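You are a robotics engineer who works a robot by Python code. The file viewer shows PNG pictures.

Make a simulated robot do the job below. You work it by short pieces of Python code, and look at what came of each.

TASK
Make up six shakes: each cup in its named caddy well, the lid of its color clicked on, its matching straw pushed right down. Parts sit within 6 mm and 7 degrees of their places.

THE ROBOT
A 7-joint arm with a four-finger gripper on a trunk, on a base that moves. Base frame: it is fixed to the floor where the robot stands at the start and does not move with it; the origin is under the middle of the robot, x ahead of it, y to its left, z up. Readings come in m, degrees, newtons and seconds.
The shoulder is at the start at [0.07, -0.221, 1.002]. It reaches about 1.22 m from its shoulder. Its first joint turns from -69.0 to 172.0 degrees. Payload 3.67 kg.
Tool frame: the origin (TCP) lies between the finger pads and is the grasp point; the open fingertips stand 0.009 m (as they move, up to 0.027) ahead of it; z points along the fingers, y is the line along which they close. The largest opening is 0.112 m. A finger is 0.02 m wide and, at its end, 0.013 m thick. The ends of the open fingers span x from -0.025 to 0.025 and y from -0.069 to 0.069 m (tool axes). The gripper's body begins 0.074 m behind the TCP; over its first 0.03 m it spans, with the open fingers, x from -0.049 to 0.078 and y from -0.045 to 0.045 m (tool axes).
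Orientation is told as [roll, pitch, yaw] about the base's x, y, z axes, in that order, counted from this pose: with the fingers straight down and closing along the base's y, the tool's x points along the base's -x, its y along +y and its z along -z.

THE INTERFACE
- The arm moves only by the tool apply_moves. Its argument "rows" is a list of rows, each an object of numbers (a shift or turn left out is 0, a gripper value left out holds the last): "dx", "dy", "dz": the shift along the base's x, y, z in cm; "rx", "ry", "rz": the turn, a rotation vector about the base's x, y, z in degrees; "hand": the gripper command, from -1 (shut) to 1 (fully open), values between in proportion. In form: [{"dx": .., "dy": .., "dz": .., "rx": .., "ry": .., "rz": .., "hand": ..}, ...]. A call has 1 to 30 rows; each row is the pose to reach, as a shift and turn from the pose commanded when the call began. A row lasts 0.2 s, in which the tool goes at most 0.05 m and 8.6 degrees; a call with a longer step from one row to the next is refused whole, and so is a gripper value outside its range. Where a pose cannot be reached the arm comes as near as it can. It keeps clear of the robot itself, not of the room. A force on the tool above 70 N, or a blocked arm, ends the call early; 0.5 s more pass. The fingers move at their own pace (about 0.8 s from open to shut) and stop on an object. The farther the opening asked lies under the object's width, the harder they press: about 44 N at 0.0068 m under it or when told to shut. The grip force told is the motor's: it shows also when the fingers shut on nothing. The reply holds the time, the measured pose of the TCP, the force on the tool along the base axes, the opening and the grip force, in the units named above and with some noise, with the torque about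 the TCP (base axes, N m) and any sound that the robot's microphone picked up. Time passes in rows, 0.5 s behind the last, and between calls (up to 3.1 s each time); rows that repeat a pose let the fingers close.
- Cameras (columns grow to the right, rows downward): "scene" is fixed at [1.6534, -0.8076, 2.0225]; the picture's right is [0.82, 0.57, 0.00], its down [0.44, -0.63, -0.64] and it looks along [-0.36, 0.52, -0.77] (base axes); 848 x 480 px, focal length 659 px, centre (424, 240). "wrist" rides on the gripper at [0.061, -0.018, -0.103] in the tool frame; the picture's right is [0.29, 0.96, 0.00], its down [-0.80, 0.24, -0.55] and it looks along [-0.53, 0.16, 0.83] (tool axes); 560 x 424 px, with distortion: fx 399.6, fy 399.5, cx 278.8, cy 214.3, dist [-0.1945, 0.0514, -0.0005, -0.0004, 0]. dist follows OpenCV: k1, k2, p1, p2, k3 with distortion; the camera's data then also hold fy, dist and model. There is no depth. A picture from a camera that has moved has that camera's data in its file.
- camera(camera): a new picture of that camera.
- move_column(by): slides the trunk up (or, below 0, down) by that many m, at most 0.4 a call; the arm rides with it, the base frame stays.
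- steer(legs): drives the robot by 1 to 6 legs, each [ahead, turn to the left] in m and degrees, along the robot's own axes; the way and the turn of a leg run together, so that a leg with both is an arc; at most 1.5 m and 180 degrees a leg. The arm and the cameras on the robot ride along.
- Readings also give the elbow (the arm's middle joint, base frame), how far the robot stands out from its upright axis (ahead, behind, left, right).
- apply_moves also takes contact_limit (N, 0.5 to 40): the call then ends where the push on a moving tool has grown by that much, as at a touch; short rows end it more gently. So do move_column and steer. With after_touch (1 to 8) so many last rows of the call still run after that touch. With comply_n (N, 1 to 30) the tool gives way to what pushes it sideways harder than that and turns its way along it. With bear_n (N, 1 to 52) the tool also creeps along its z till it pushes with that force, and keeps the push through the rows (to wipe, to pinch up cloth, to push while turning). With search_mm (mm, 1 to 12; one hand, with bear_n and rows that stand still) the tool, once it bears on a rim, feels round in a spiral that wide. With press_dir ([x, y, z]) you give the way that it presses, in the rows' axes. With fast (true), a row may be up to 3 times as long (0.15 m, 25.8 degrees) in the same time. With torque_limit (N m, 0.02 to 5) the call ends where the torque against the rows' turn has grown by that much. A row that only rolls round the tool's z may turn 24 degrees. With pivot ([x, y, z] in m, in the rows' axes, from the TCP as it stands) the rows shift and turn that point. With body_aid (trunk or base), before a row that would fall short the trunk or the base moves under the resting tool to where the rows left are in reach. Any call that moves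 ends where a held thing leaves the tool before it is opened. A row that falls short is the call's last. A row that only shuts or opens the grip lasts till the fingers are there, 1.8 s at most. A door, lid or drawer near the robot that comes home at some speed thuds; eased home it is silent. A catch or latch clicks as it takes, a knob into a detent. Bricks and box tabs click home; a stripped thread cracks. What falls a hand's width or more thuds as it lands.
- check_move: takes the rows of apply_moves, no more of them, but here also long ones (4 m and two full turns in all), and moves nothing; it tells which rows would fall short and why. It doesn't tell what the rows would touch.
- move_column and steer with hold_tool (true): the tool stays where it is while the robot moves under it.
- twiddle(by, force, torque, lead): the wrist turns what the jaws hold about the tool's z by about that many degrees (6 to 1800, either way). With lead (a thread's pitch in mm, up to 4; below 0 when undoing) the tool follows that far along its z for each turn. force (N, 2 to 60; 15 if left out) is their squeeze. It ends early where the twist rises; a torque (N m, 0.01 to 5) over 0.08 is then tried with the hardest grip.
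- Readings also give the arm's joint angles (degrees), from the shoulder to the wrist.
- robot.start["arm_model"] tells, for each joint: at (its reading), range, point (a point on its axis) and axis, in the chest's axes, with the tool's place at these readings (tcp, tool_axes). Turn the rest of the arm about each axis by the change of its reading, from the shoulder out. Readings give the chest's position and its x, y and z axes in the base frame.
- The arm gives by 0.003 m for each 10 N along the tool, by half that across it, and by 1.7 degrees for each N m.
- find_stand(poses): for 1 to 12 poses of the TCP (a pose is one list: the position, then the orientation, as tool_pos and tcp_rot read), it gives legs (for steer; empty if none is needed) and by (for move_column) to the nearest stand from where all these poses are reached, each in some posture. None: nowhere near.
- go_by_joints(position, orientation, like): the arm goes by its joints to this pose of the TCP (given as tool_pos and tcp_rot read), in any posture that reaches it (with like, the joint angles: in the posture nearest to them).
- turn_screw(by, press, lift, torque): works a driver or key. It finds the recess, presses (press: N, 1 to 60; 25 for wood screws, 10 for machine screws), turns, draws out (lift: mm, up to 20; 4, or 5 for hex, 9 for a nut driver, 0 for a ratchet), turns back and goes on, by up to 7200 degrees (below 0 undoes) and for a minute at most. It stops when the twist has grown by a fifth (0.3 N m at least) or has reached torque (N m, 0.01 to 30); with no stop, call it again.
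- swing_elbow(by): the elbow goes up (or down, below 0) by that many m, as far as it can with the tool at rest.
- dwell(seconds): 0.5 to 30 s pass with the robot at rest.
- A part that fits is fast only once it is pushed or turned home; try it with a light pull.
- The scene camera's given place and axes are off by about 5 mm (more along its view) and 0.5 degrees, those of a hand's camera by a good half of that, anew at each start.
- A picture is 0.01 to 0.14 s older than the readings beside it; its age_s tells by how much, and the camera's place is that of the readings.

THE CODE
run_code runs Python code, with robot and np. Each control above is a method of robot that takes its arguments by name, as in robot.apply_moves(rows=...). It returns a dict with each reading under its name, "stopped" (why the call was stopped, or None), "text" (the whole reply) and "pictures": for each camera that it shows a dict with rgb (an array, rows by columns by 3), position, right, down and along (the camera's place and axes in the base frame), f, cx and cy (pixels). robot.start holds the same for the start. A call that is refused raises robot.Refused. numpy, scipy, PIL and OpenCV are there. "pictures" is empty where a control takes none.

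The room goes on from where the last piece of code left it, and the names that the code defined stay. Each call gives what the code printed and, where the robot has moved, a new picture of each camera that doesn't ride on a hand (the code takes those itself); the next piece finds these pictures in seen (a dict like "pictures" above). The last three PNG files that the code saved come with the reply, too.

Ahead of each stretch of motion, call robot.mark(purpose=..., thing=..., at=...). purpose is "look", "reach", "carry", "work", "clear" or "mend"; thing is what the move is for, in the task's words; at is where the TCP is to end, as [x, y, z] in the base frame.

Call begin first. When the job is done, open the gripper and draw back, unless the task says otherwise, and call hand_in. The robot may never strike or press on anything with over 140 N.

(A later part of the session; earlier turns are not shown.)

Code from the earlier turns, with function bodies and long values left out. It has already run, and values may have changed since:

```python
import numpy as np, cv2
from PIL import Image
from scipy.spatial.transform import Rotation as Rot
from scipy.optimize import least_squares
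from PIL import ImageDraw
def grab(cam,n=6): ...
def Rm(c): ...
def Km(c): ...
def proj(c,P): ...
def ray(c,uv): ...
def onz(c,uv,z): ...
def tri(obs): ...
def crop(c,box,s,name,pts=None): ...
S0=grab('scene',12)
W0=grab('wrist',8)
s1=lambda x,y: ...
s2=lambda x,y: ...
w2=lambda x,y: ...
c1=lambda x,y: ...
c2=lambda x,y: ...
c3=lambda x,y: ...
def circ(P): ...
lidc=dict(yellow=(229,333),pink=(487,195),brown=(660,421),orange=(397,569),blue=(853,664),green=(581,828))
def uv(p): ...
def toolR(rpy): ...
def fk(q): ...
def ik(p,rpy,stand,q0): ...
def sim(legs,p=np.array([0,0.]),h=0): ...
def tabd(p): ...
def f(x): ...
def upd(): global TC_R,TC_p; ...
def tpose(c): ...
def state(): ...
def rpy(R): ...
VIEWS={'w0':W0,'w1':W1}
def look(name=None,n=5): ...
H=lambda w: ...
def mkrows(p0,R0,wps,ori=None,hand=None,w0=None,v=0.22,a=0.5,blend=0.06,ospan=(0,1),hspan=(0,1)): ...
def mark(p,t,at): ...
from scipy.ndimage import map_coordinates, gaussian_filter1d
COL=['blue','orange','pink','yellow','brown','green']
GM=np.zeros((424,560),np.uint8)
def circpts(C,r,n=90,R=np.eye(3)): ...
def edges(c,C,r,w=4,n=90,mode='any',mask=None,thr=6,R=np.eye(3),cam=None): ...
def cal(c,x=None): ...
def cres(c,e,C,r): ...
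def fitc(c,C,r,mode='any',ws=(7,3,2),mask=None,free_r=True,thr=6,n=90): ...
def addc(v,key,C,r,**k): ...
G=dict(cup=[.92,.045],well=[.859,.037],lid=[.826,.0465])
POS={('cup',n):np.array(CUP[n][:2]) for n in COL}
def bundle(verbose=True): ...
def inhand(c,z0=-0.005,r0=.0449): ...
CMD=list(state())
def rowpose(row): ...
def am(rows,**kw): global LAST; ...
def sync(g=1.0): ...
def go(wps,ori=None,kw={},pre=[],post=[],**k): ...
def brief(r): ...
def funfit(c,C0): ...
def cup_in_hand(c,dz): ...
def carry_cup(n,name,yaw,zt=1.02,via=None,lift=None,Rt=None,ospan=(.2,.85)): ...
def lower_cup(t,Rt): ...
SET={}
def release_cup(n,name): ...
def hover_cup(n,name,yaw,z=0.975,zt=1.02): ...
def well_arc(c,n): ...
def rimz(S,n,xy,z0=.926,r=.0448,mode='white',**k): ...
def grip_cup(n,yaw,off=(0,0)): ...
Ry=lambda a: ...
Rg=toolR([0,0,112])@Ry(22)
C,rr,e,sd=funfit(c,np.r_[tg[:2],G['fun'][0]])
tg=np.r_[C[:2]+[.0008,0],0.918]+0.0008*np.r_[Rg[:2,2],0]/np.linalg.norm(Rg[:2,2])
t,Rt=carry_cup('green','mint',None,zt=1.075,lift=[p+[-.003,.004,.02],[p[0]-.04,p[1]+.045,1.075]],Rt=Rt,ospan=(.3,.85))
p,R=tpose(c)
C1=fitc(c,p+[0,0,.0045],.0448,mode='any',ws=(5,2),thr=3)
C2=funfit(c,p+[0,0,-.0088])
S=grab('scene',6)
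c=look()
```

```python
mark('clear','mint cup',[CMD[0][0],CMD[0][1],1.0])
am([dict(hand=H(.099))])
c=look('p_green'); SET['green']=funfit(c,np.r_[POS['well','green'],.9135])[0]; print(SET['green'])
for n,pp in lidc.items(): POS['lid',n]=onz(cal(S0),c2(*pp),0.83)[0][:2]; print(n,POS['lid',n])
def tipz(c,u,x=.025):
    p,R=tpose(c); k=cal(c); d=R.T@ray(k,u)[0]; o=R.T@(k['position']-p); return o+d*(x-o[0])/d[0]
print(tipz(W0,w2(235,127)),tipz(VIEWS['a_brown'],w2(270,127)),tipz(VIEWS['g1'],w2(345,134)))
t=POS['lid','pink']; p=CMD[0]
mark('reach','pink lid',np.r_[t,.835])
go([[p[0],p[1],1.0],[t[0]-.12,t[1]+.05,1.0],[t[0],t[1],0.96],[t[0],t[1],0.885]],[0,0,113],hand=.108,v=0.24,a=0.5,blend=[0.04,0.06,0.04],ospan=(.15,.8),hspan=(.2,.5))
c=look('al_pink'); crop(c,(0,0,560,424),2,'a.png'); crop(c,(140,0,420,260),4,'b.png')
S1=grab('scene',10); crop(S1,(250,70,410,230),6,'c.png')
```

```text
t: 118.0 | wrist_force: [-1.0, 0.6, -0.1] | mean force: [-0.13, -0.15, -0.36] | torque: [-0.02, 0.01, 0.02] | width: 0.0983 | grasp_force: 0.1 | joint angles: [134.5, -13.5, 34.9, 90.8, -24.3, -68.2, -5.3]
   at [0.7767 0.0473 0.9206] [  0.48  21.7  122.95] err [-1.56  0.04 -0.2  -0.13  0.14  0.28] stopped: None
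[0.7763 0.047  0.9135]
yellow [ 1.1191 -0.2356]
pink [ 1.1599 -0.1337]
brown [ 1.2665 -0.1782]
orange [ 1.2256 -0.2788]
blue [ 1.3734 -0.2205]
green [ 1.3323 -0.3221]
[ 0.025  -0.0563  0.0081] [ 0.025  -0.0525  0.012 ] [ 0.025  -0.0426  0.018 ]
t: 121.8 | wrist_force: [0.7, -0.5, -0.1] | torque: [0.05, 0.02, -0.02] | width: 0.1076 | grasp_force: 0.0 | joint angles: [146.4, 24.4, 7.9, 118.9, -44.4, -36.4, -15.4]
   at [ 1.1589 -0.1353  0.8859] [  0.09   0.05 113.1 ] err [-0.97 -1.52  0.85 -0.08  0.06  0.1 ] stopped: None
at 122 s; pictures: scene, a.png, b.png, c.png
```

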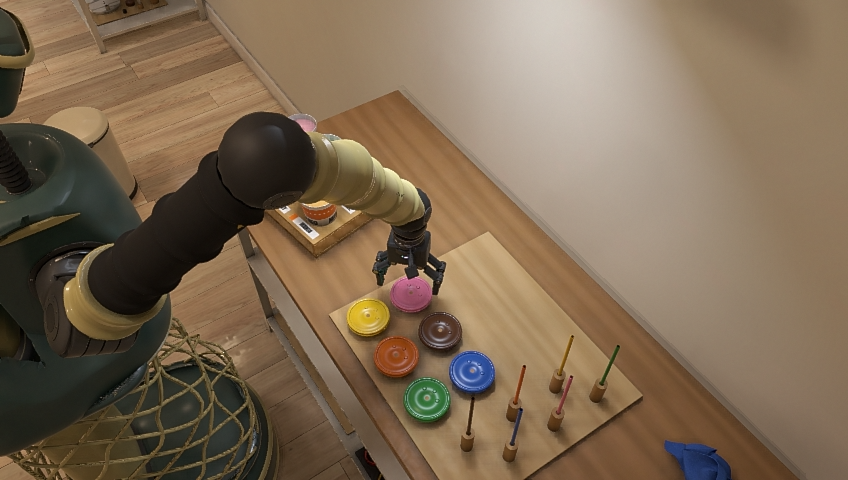

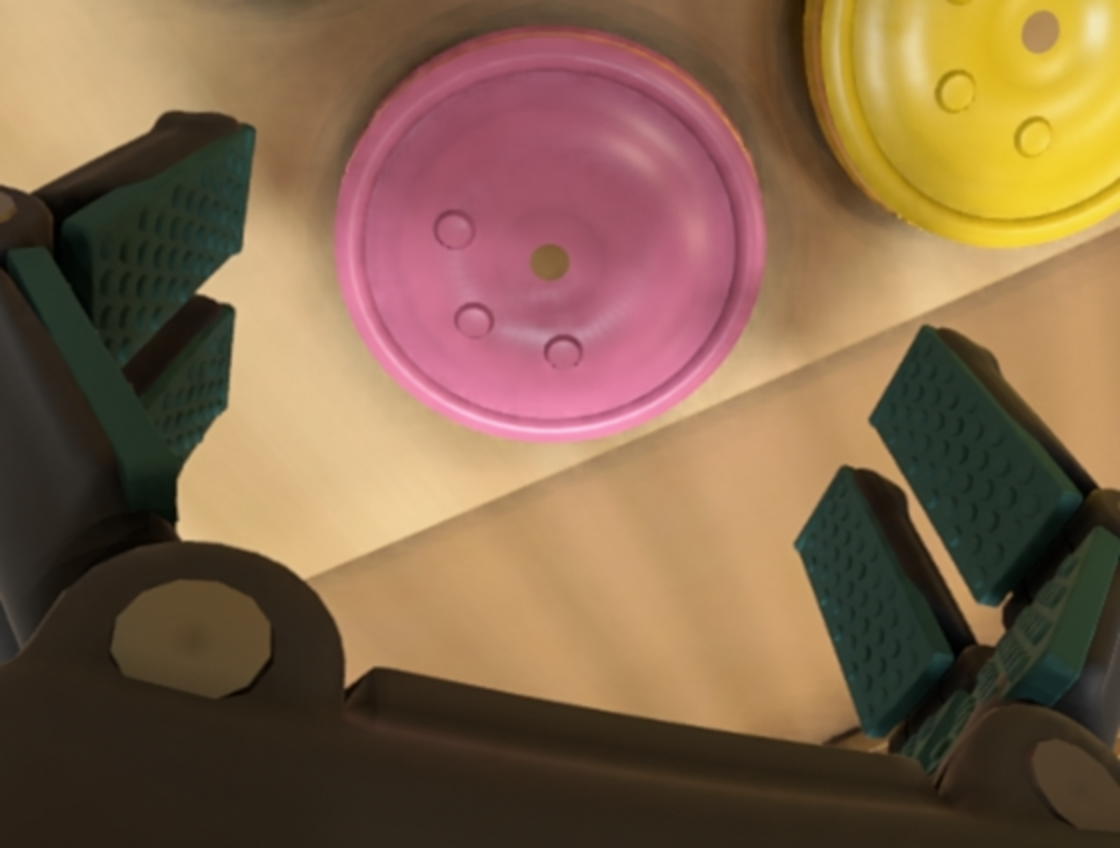

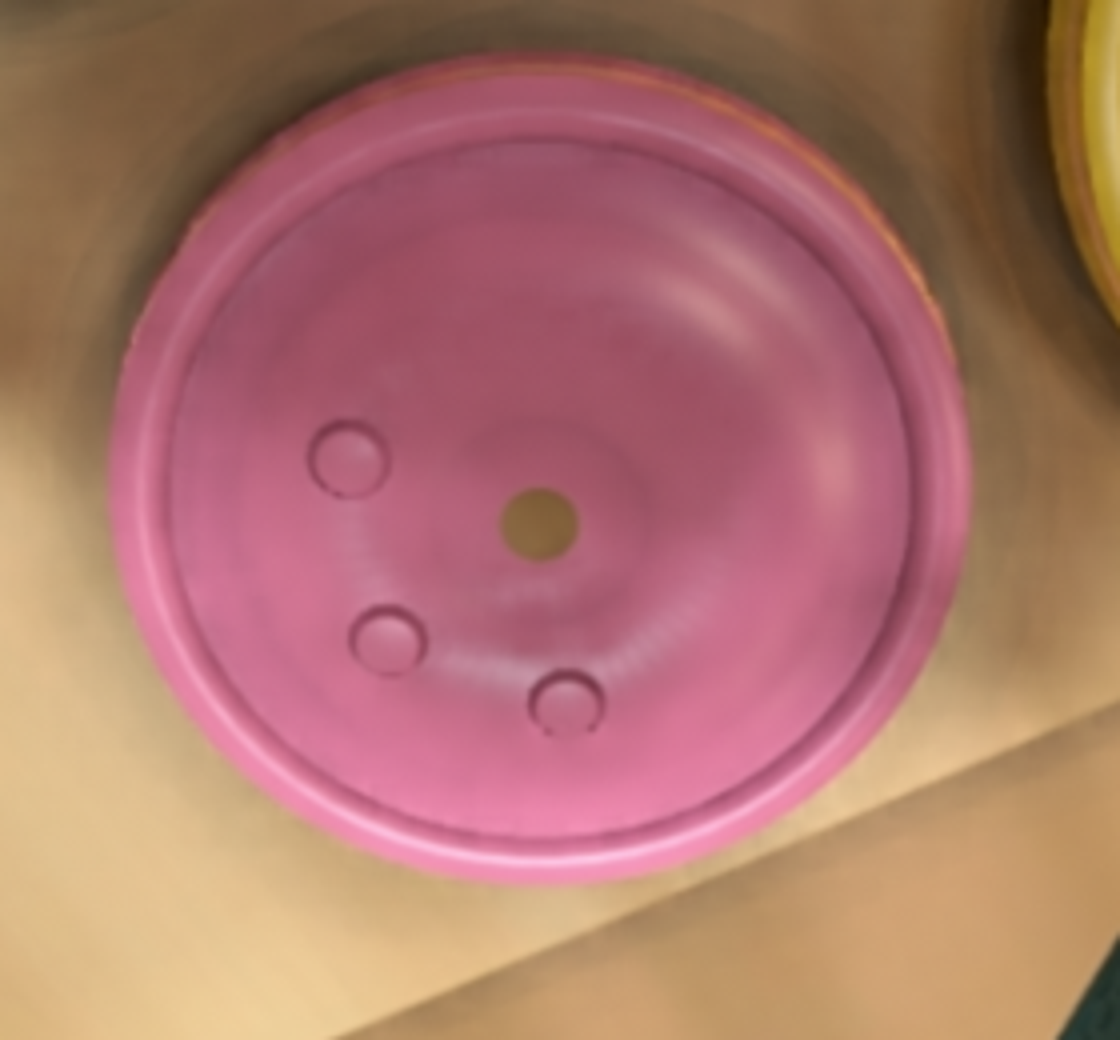

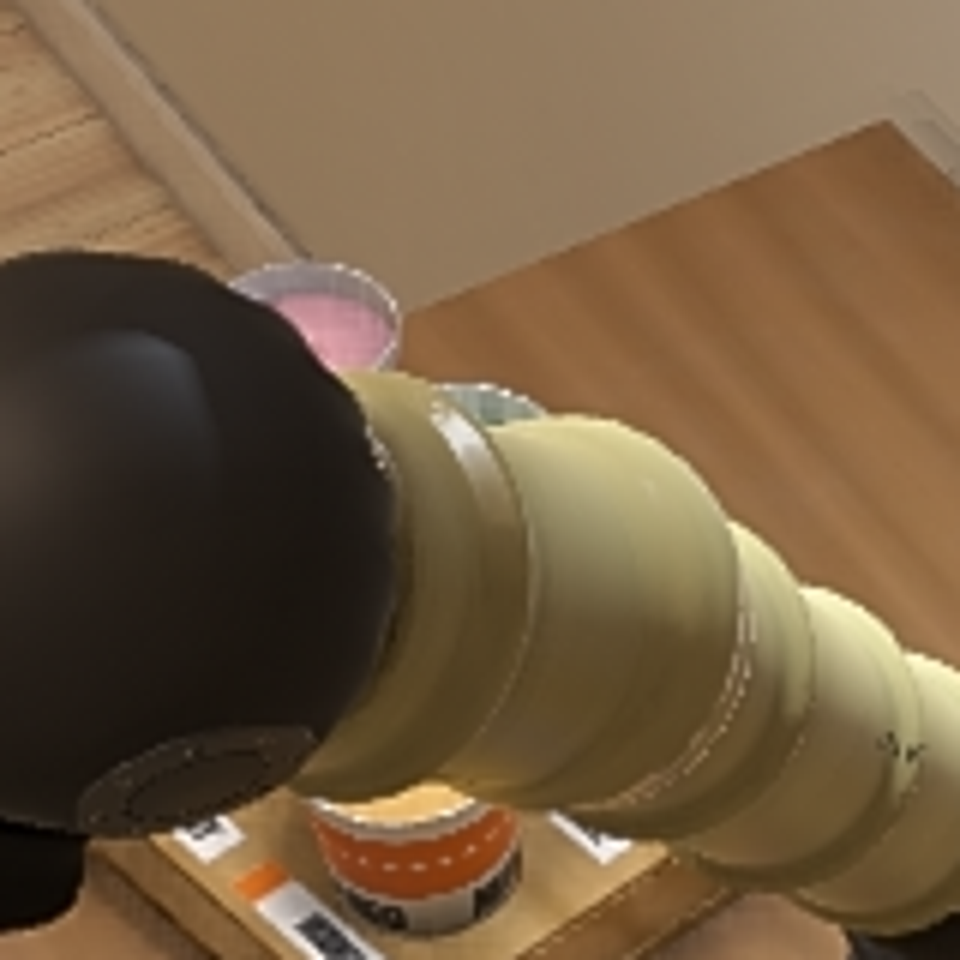

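```python
P,res=tri([(cal(VIEWS['al_pink']),w2(549.5,262)),(cal(VIEWS['w4']),w2(980,295)),(cal(VIEWS['g_orange']),w2(1070,372)),(cal(VIEWS['w3']),w2(997,20)),(cal(S0),c2(487,195))]); print(P,res)
Pb,res=tri([(cal(VIEWS['a_green']),w2(1061,243)),(cal(VIEWS['a_yellow']),w2(872,6)),(cal(S0),c2(853,664))]); print(Pb,res)
def ov(c,P,circs,box,s,name):
    im=Image.fromarray(c['rgb']).crop(box).resize((int((box[2]-box[0])*s),int((box[3]-box[1])*s)),Image.BICUBIC); d=ImageDraw.Draw(im)
    for (r_,z),col in zip(circs,[(255,0,0),(0,255,0),(0,255,255),(255,255,255)]):
        for u,v in proj(cal(c),circpts(np.r_[P[:2],z],r_,60)):
            x=(u+.5-box[0])*s;y=(v+.5-box[1])*s; d.ellipse((x-1.2,y-1.2,x+1.2,y+1.2),fill=col)
    im.save(name)
cs=[(.046,.822),(.046,.815),(.040,.806)]
ov(VIEWS['g_orange'],P,cs,(440,80,560,250),6,'a.png'); ov(VIEWS['w4'],P,cs,(405,60,560,210),6,'b.png'); ov(VIEWS['al_pink'],P,cs,(140,0,560,240),3,'c.png')
```

```text
[ 1.1604 -0.1331  0.8287] [array([1.9, 0.6]), array([-0.3,  0.4]), array([0.9, 0.4]), array([-0.7, -0.4]), array([0.3, 0.2])]
[ 1.3731 -0.2194  0.8285] [array([-0.7,  0.9]), array([ 1.5, -1.4]), array([ 0.1, -0.1])]
at 122 s; pictures: a.png, b.png, c.png
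```

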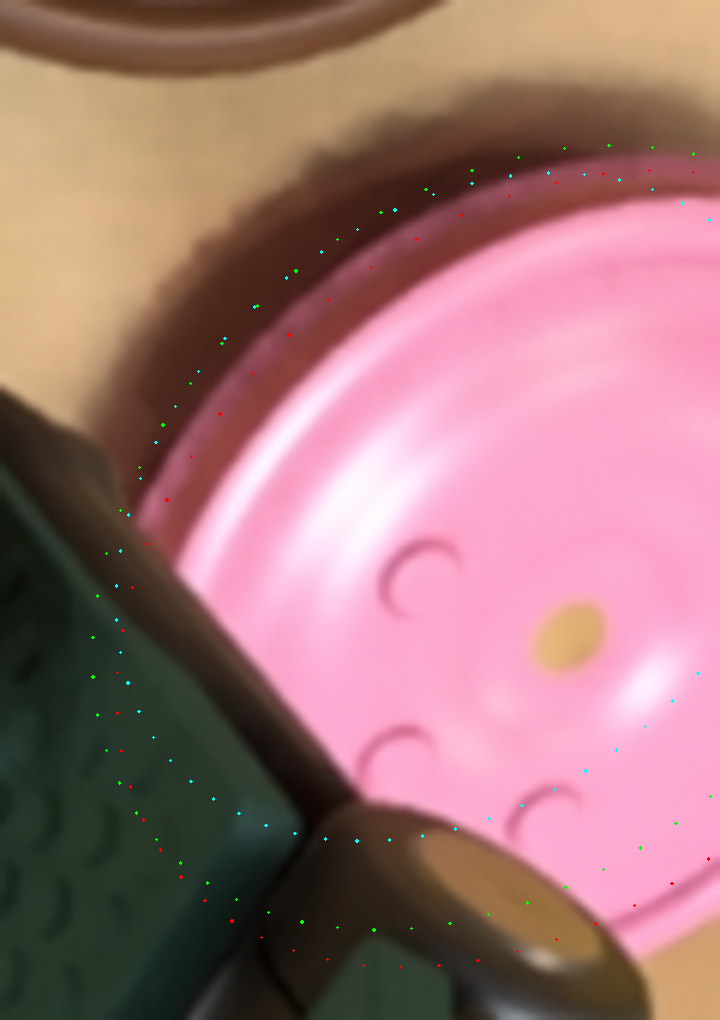

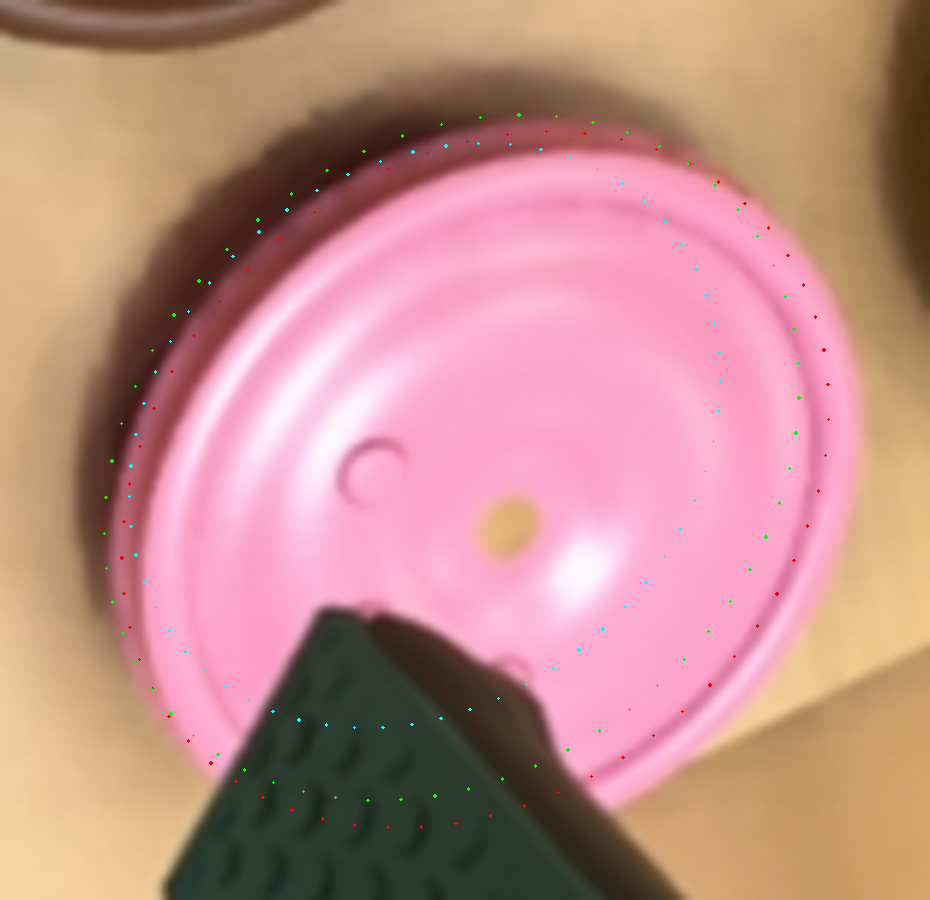

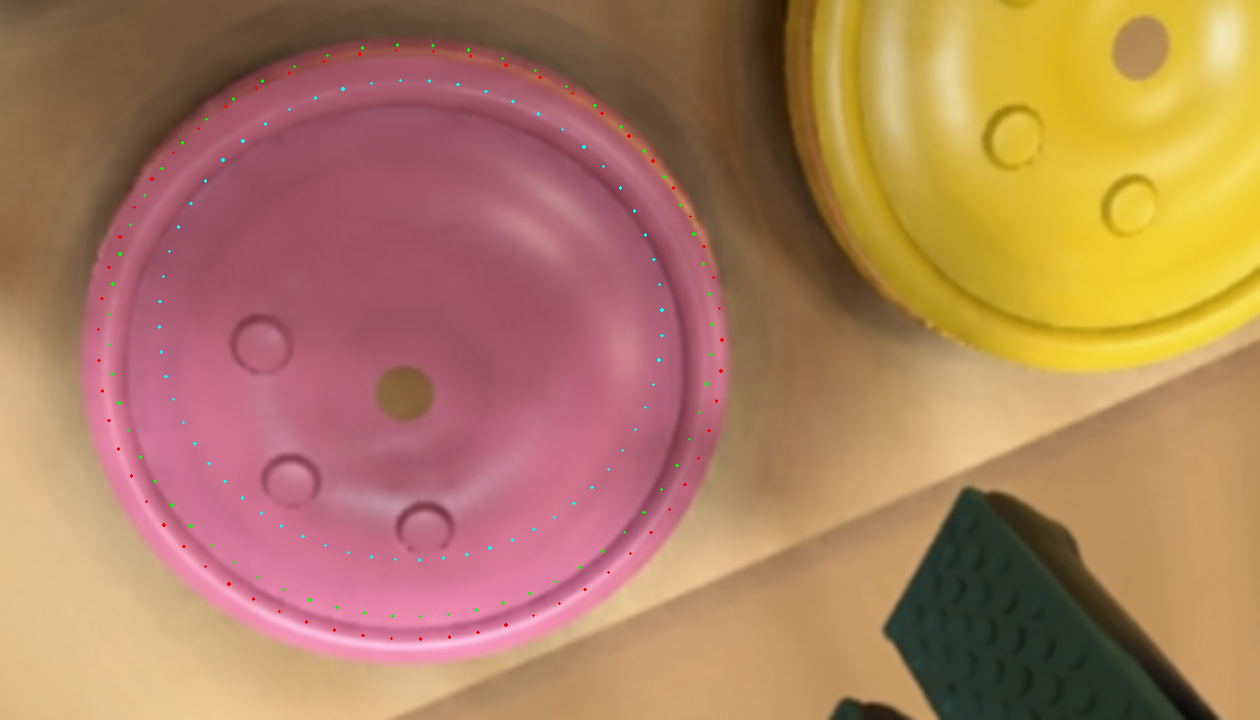

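```python
def ridge(c,C,r,w,n=120,mask=None,R=np.eye(3)):
    cam=cal(c); p=proj(cam,circpts(C,r,n,R)); t=np.roll(p,-1,0)-np.roll(p,1,0); nn=np.c_[t[:,1],-t[:,0]]; nn/=np.linalg.norm(nn,axis=1,keepdims=True)
    s=np.arange(-w-3,w+3.01,.25); im=c['rgb'].astype(float).mean(2); out=[]
    for q,d in zip(p,nn):
        xy=q+s[:,None]*d
        if xy.min()<1 or xy[:,0].max()>558 or xy[:,1].max()>422: continue
        m=gaussian_filter1d(map_coordinates(im,[xy[:,1],xy[:,0]],order=1),3.5,order=2); i=12+np.argmax(m[12:-12])
        if i in (12,len(s)-13) or m[i]<0.02: continue
        out.append(q+(s[i]+.25*0.5*(m[i-1]-m[i+1])/(m[i-1]-2*m[i]+m[i+1]))*d)
    return np.array(out)
def groove(c,C,r=.0405,free='r'):
    C=np.array(C,float);k=cal(c)
    for w in (6,3,2):
        e=ridge(c,C,r,w)
        if free=='r':
            s=least_squares(lambda x:cres(k,e,np.r_[x[:2],C[2]],x[2]),np.r_[C[:2],r],loss='cauchy',f_scale=.4,x_scale=.001); C[:2]=s.x[:2]; r=s.x[2]
        else:
            s=least_squares(lambda x:cres(k,e,x,r),C,loss='cauchy',f_scale=.4,x_scale=.001); C=s.x
    ok=abs(s.fun)<.8; return C,r,e[ok],s.fun[ok].std()
def hole(c,C,r=.0043):
    return fitc(c,C,r,mode='any',ws=(5,3,2),thr=3,n=48)
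c=VIEWS['al_pink']; Ch,rh,e1,sd=hole(c,P); print(Ch,rh,len(e1),sd)
for z in (.828,.830,.832,.834):
    Cg,rg,e2,sd=groove(c,np.r_[Ch[:2],z]); print(z,Cg,rg,len(e2),sd,(Cg-Ch)[:2]*1000)
crop(c,(140,0,420,260),4,'b.png',np.vstack([e1,e2]))
t=np.r_[Ch[:2]+[.0003,.0005],0.8335]; assert np.linalg.norm(t[:2]-CMD[0][:2])<.005
r=go([t+[0,0,.03],t],[0,0,113],v=0.08,a=0.3,blend=0.02,post=[dict(hand=H(.083))]*3)
c=look('gl_pink'); crop(c,(0,0,560,424),2,'a.png')
```

```text
[ 1.161  -0.1327  0.8287] 0.0041578454947621595 48 0.0540711010729336
0.828 [ 1.1607 -0.1324  0.828 ] 0.040205096991821544 120 0.14246315171968463 [-0.3191  0.3441]
0.83 [ 1.1612 -0.133   0.83  ] 0.0397043368604608 120 0.14246196537981312 [ 0.179  -0.2868]
0.832 [ 1.1617 -0.1336  0.832 ] 0.03920357500666882 120 0.14246303420757025 [ 0.6771 -0.9177]
0.834 [ 1.1622 -0.1343  0.834 ] 0.038702806913292136 120 0.14246411432600073 [ 1.1752 -1.5486]
t: 124.0 | wrist_force: [0.9, -0.3, 0.1] | mean force: [-0.13, 0.04, 0.02] | torque: [0.05, 0.0, -0.01] | width: 0.0936 | grasp_force: 42.4 | joint angles: [141.0, 22.6, 6.7, 118.2, -45.9, -30.9, -14.2]
   at [ 1.1607 -0.1325  0.8327] [  0.25   0.01 113.2 ] err [-0.56 -0.27 -0.76 -0.11  0.23  0.2 ] stopped: None
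at 124 s; pictures: scene, b.png, a.png
```

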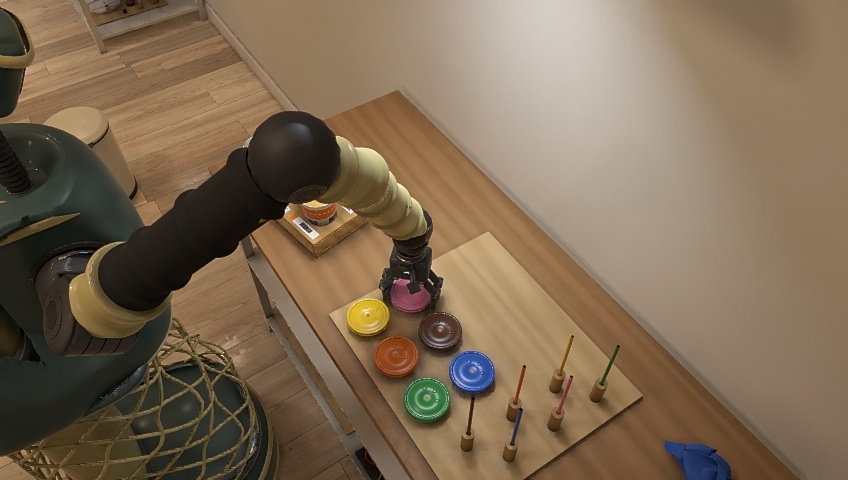

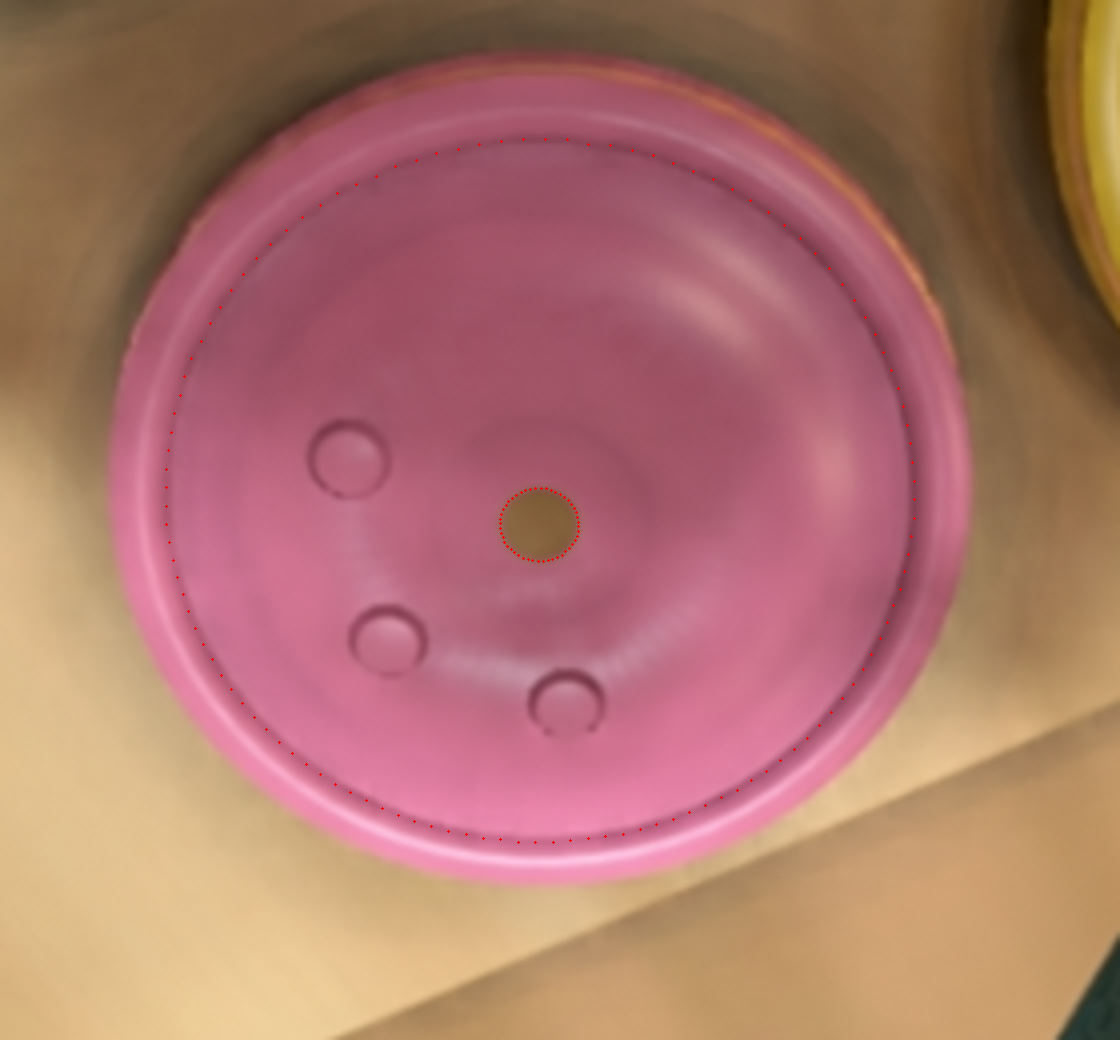

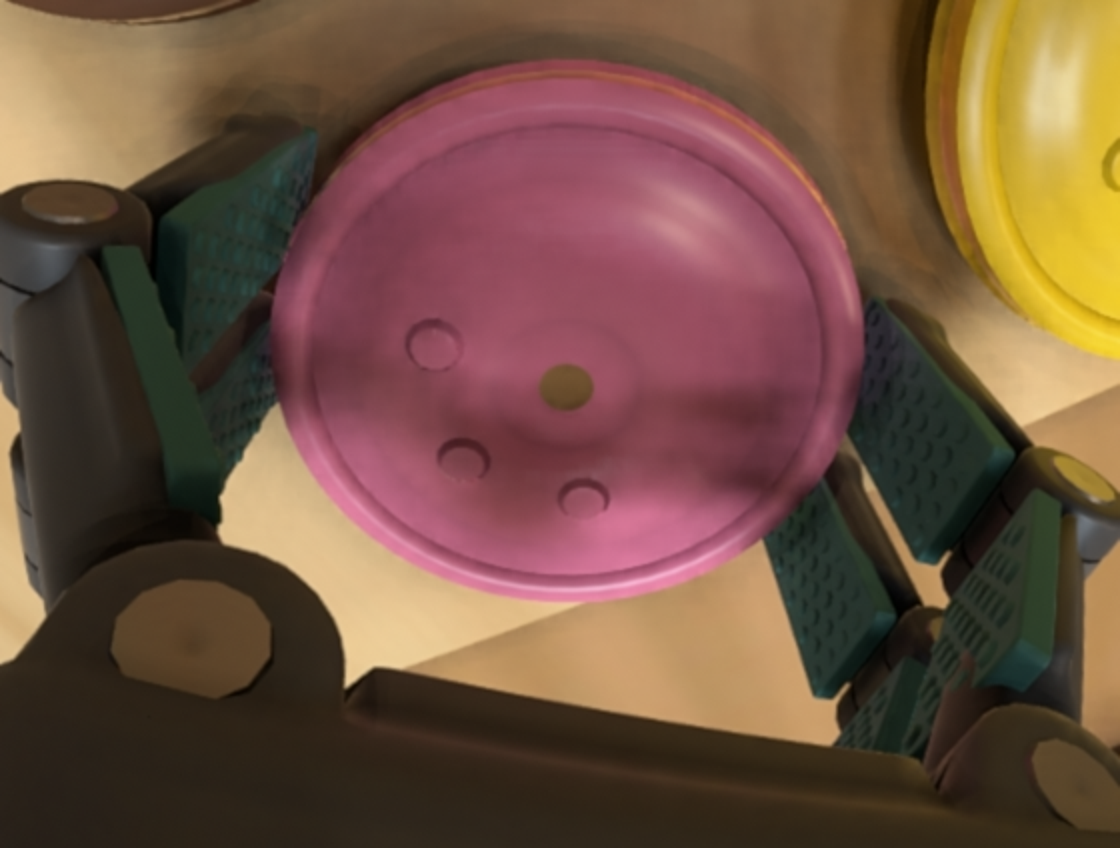

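```python
RG=.0399
def lid_in_hand(c,show=True):
    p,R=tpose(c); Cg,rg,e,sd=groove(c,p+R@np.array([0,0,.0035]),RG,free='z'); Ch,rh,e1,sd1=hole(c,Cg-[0,0,.0006])
    o=R.T@(Cg-p)
    if show: print('lid in hand',o,len(e),round(sd,2),'hole',R.T@(Ch-p),round(rh,4),round(sd1,2))
    return o
o=lid_in_hand(c)
def fun3(c,C0,r=.0121):
    C,rr,e,sd=funfit(c,C0); k=cal(c); s=least_squares(lambda x:cres(k,e,x,r),C,loss='cauchy',f_scale=.4,x_scale=.001); return s.x,len(e),round(sd,2)
for n in COL:
    x=fun3(VIEWS['p_'+n],np.r_[POS['well',n]+([.002,.002] if n=='blue' else 0),.9135]); SET[n]=x[0]; print(n,x,POS['well',n])
Rt=toolR([0,0,123.6]); t=np.r_[SET['pink'][:2],0.931]-Rt@o; p=CMD[0]
mark('carry','pink lid',t)
go([[p[0],p[1],0.92],[p[0]-.1,p[1]+.04,1.0],[t[0],t[1],1.0],[t[0],t[1],0.972]],Rt,v=0.22,a=0.45,blend=[0.05,0.06,0.025],ospan=(.2,.8))
c=look('hl_pink'); lid_in_hand(c); crop(c,(0,0,560,424),2,'a.png',np.vstack([proj(cal(c),circpts(SET[k]+[0,0,.0133],.0448)) for k in COL]))
S=grab('scene',10); crop(S,(255,80,345,170),10,'b.png'); crop(S,(370,260,460,350),8,'c.png')
```

```text
lid in hand [0.0002 0.     0.0033] 115 0.38 hole [ 0.     -0.0001  0.0039] 0.0042 0.07
blue (array([ 0.759 , -0.0634,  0.9141]), 90, np.float64(0.1)) [ 0.7553 -0.065 ]
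orange (array([ 0.8646, -0.0856,  0.9132]), 90, np.float64(0.11)) [ 0.8637 -0.0859]
pink (array([0.6713, 0.0686, 0.9146]), 88, np.float64(0.12)) [0.67   0.0683]
yellow (array([ 0.6474, -0.0425,  0.9143]), 87, np.float64(0.13)) [ 0.6474 -0.0439]
brown (array([0.8851, 0.0263, 0.9141]), 84, np.float64(0.11)) [0.8857 0.0251]
green (array([0.7763, 0.047 , 0.9133]), 90, np.float64(0.08)) [0.7776 0.0467]
t: 128.6 | wrist_force: [-0.5, -0.2, 0.1] | torque: [0.01, -0.02, 0.0] | width: 0.0936 | grasp_force: 41.9 | joint angles: [141.2, -12.6, 42.9, 95.6, -23.3, -49.5, 0.1]
   at [0.6703 0.0696 0.9719] [ -0.02  -0.29 123.44] err [-0.98  0.79 -0.13  0.25  0.14 -0.16] stopped: None
lid in hand [ 0.0003 -0.0001  0.003 ] 110 0.38 hole [ 0.0001 -0.0002  0.0036] 0.0042 0.07
at 129 s; pictures: scene, a.png, b.png, c.png
```

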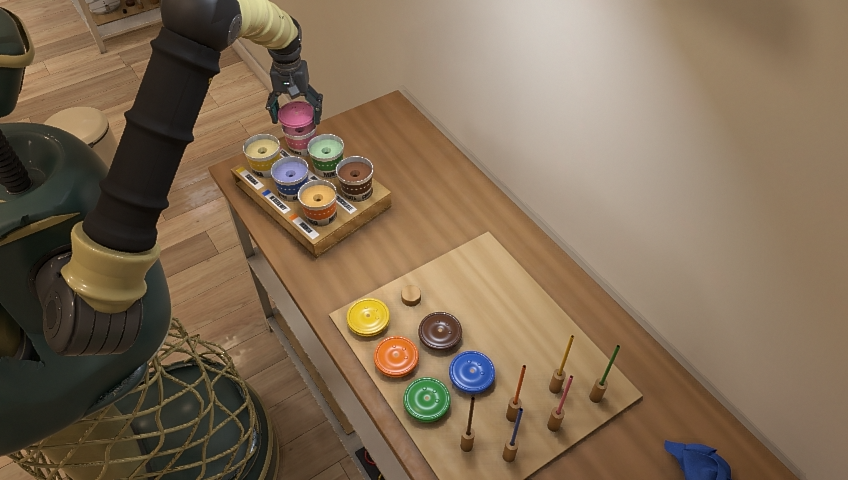

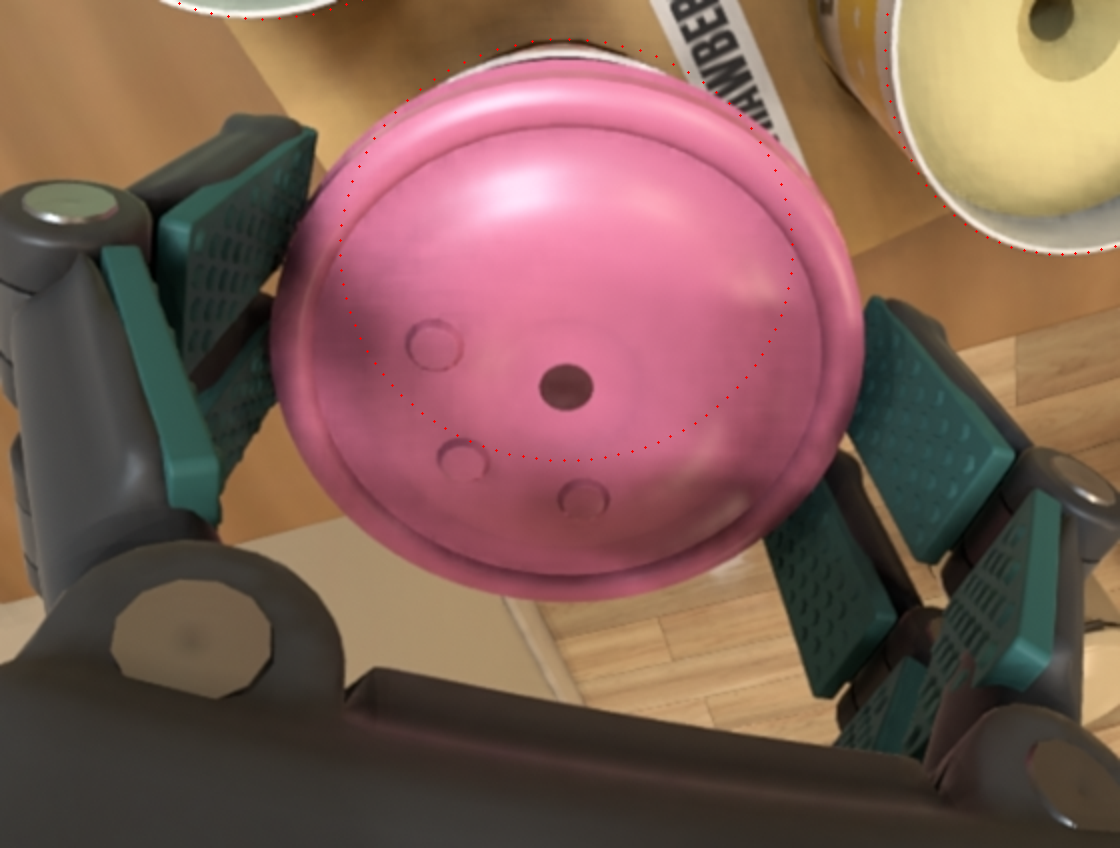

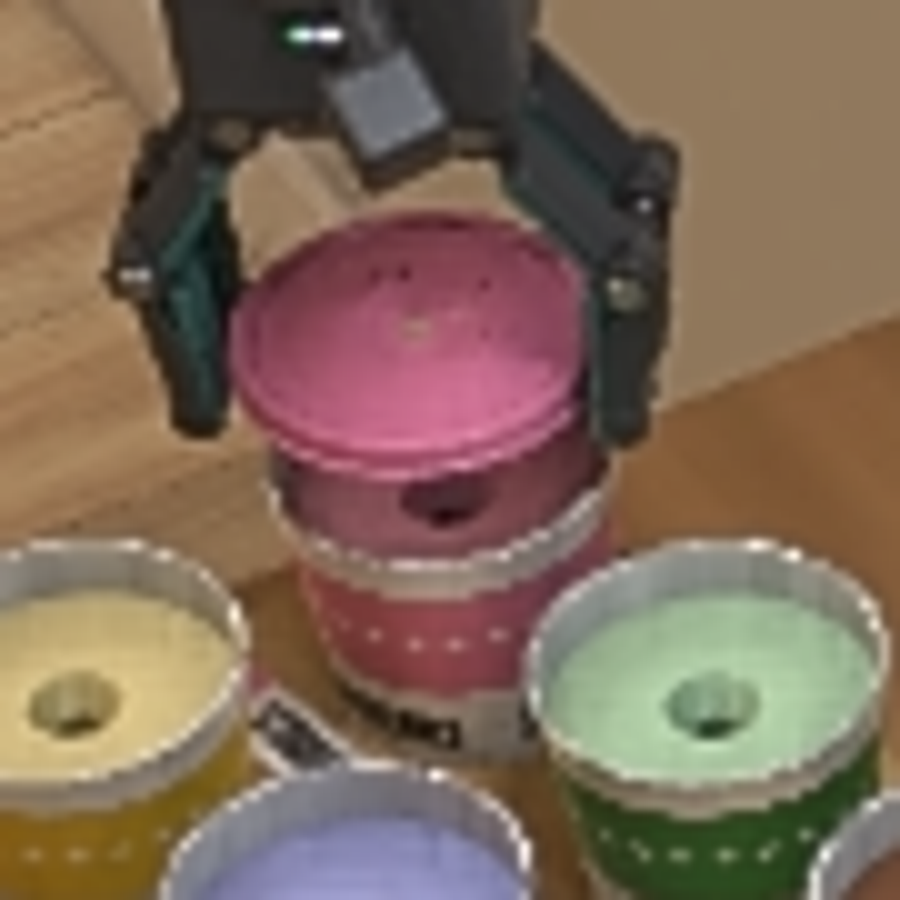

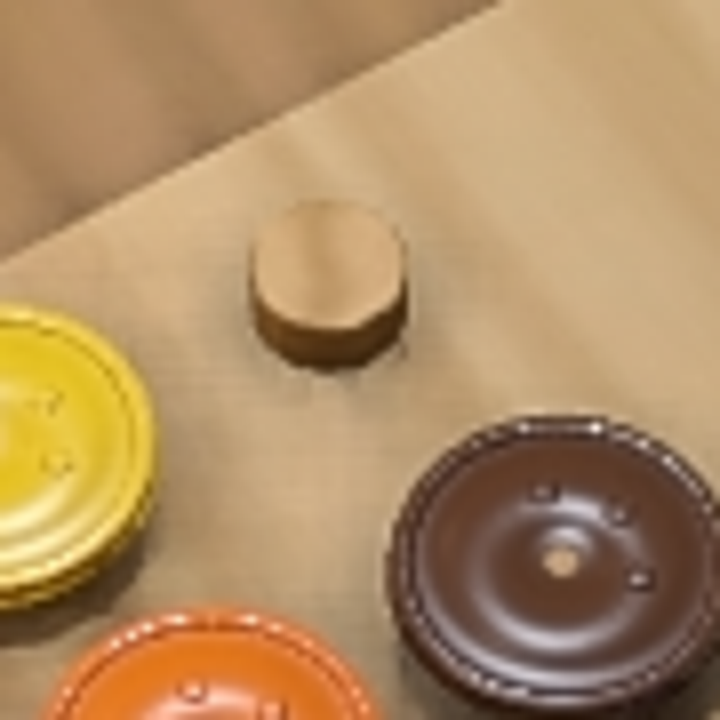

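```python
def lidmask(c):
    m=GM.copy(); p,R=tpose(c); k=cal(c)
    for z,r_ in ((.004,.0475),(.014,.0485)): cv2.fillPoly(m,[proj(k,circpts(p+R@np.array([0,0,z]),r_)).round().astype(np.int32)],1)
    return m
def rim_arcs(c,names=COL):
    p,R=tpose(c); out={}; E=[]
    for n in names:
        C0=SET[n]+[0,0,.0133]
        m=lidmask(c) if np.linalg.norm(C0[:2]-p[:2])>.03 else None
        if m is None:
            m=np.ones((424,560),np.uint8); m[:42,200:360]=0
        C,rr,e,sd=fitc(c,C0,.0448,mode='white',ws=(4,2),mask=m,free_r=False,n=240,thr=8)
        if len(e)>8: print(n,'shift',((C-C0)*1000)[:2].round(2),'tool',(R.T@(C-C0)*1000)[:2].round(2),len(e),round(sd,2)); out[n]=C-C0; E+=list(e)
    return out,E
out,E=rim_arcs(c); crop(c,(60,0,560,150),3,'a.png',E)
```

```text
pink shift [-1.31  0.52] tool [-1.15  0.8 ] 16 0.3
yellow shift [-0.66 -0.92] tool [0.41 1.06] 72 0.09
green shift [2.19 1.95] tool [-0.42 -2.9 ] 21 0.1
at 129 s; pictures: a.png
```

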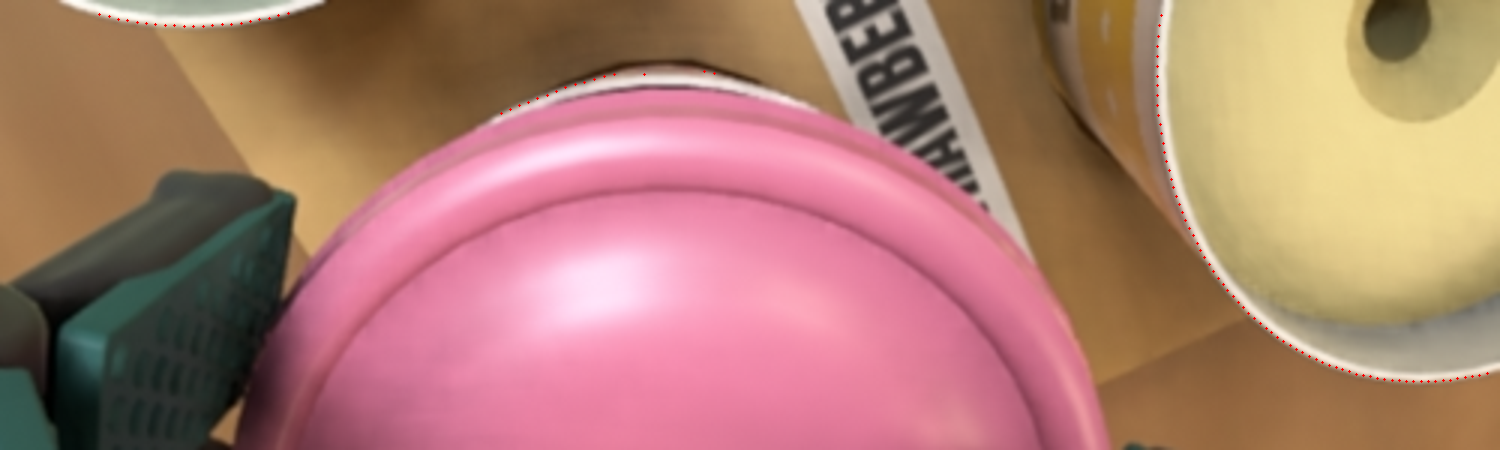

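```python
t=np.array([0.6710,0.0686,0.928])
r=go([t+[0,0,.03],t],Rt,v=0.04,a=0.3,blend=.005,kw=dict(contact_limit=6))
c=look('tl_pink'); lid_in_hand(c); crop(c,(0,0,560,424),2,'a.png')
```

```text
t: 131.1 | wrist_force: [0.7, 0.0, 1.5] | torque: [0.01, -0.14, 0.0] | width: 0.0936 | grasp_force: 42.7 | joint angles: [139.0, -14.0, 41.6, 96.2, -24.8, -46.4, 1.3] | heard: snap | stopped in row 7: the force on the tool changed by as much as was asked; the commanded pose now lies on the row's line, as far along as the tool got
   at [0.6705 0.0698 0.9335] [ -0.43  -0.2  123.52] err [-0.49  1.24  0.    0.4  -0.25 -0.08] stopped: stopped in row 7: the force on the tool changed by as much as was asked; the commanded pose now lies on the row's line, as far along as the tool got
lid in hand [ 0.0002 -0.0002  0.0032] 115 0.25 hole [ 0.     -0.0001  0.0038] 0.0042 0.07
at 131 s; pictures: scene, a.png
```

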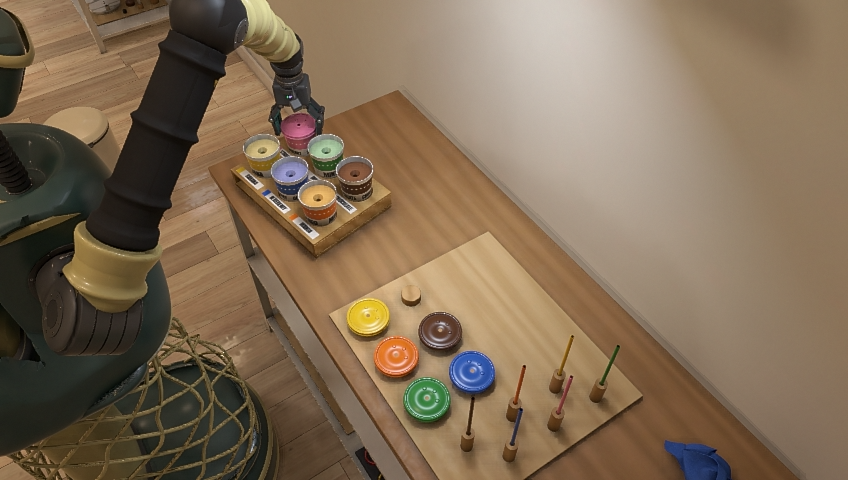

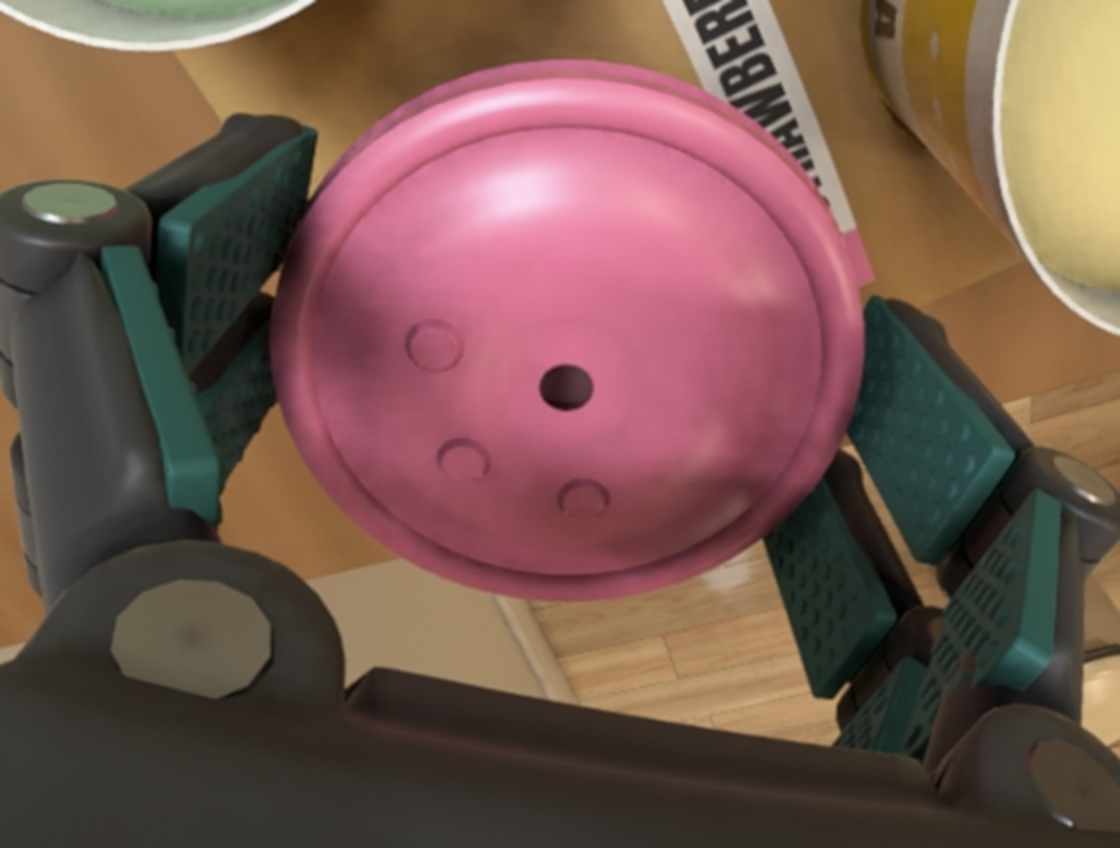

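```python
mark('work','pink lid',CMD[0])
z0=CMD[0][2]
r=am([dict(dz=-.25),dict(dz=-.5),dict(dz=-.5),dict(dz=-.5)])
r=am([dict(dz=.4),dict(dz=.8),dict(dz=.8),dict(dz=.8),dict(dz=.8)])
c=look(); lid_in_hand(c)
```

```text
t: 132.0 | wrist_force: [-1.4, -0.1, 9.6] | mean force: [-0.48, -1.32, 9.57] | torque: [0.08, -0.24, 0.06] | width: 0.0936 | grasp_force: 43.1 | joint angles: [138.9, -14.0, 41.6, 96.1, -24.8, -46.5, 1.2]
   at [0.6706 0.0699 0.9334] [ -0.38  -0.2  123.52] err [-0.37  1.28  4.91  0.37 -0.21 -0.08] stopped: None
t: 133.1 | wrist_force: [1.5, 0.8, -3.4] | mean force: [1.1, 0.9, -3.77] | torque: [0.03, -0.1, 0.04] | width: 0.0936 | grasp_force: 42.4 | joint angles: [139.0, -13.7, 41.8, 96.1, -24.6, -46.8, 1.0]
   at [0.6695 0.0692 0.9354] [ -0.04  -0.09 123.54] err [-1.49  0.56 -1.1   0.09  0.01 -0.06] stopped: None
lid in hand [ 0.0002 -0.0001  0.0032] 112 0.3 hole [ 0.     -0.0001  0.0038] 0.0042 0.07
at 133 s; pictures: scene
```

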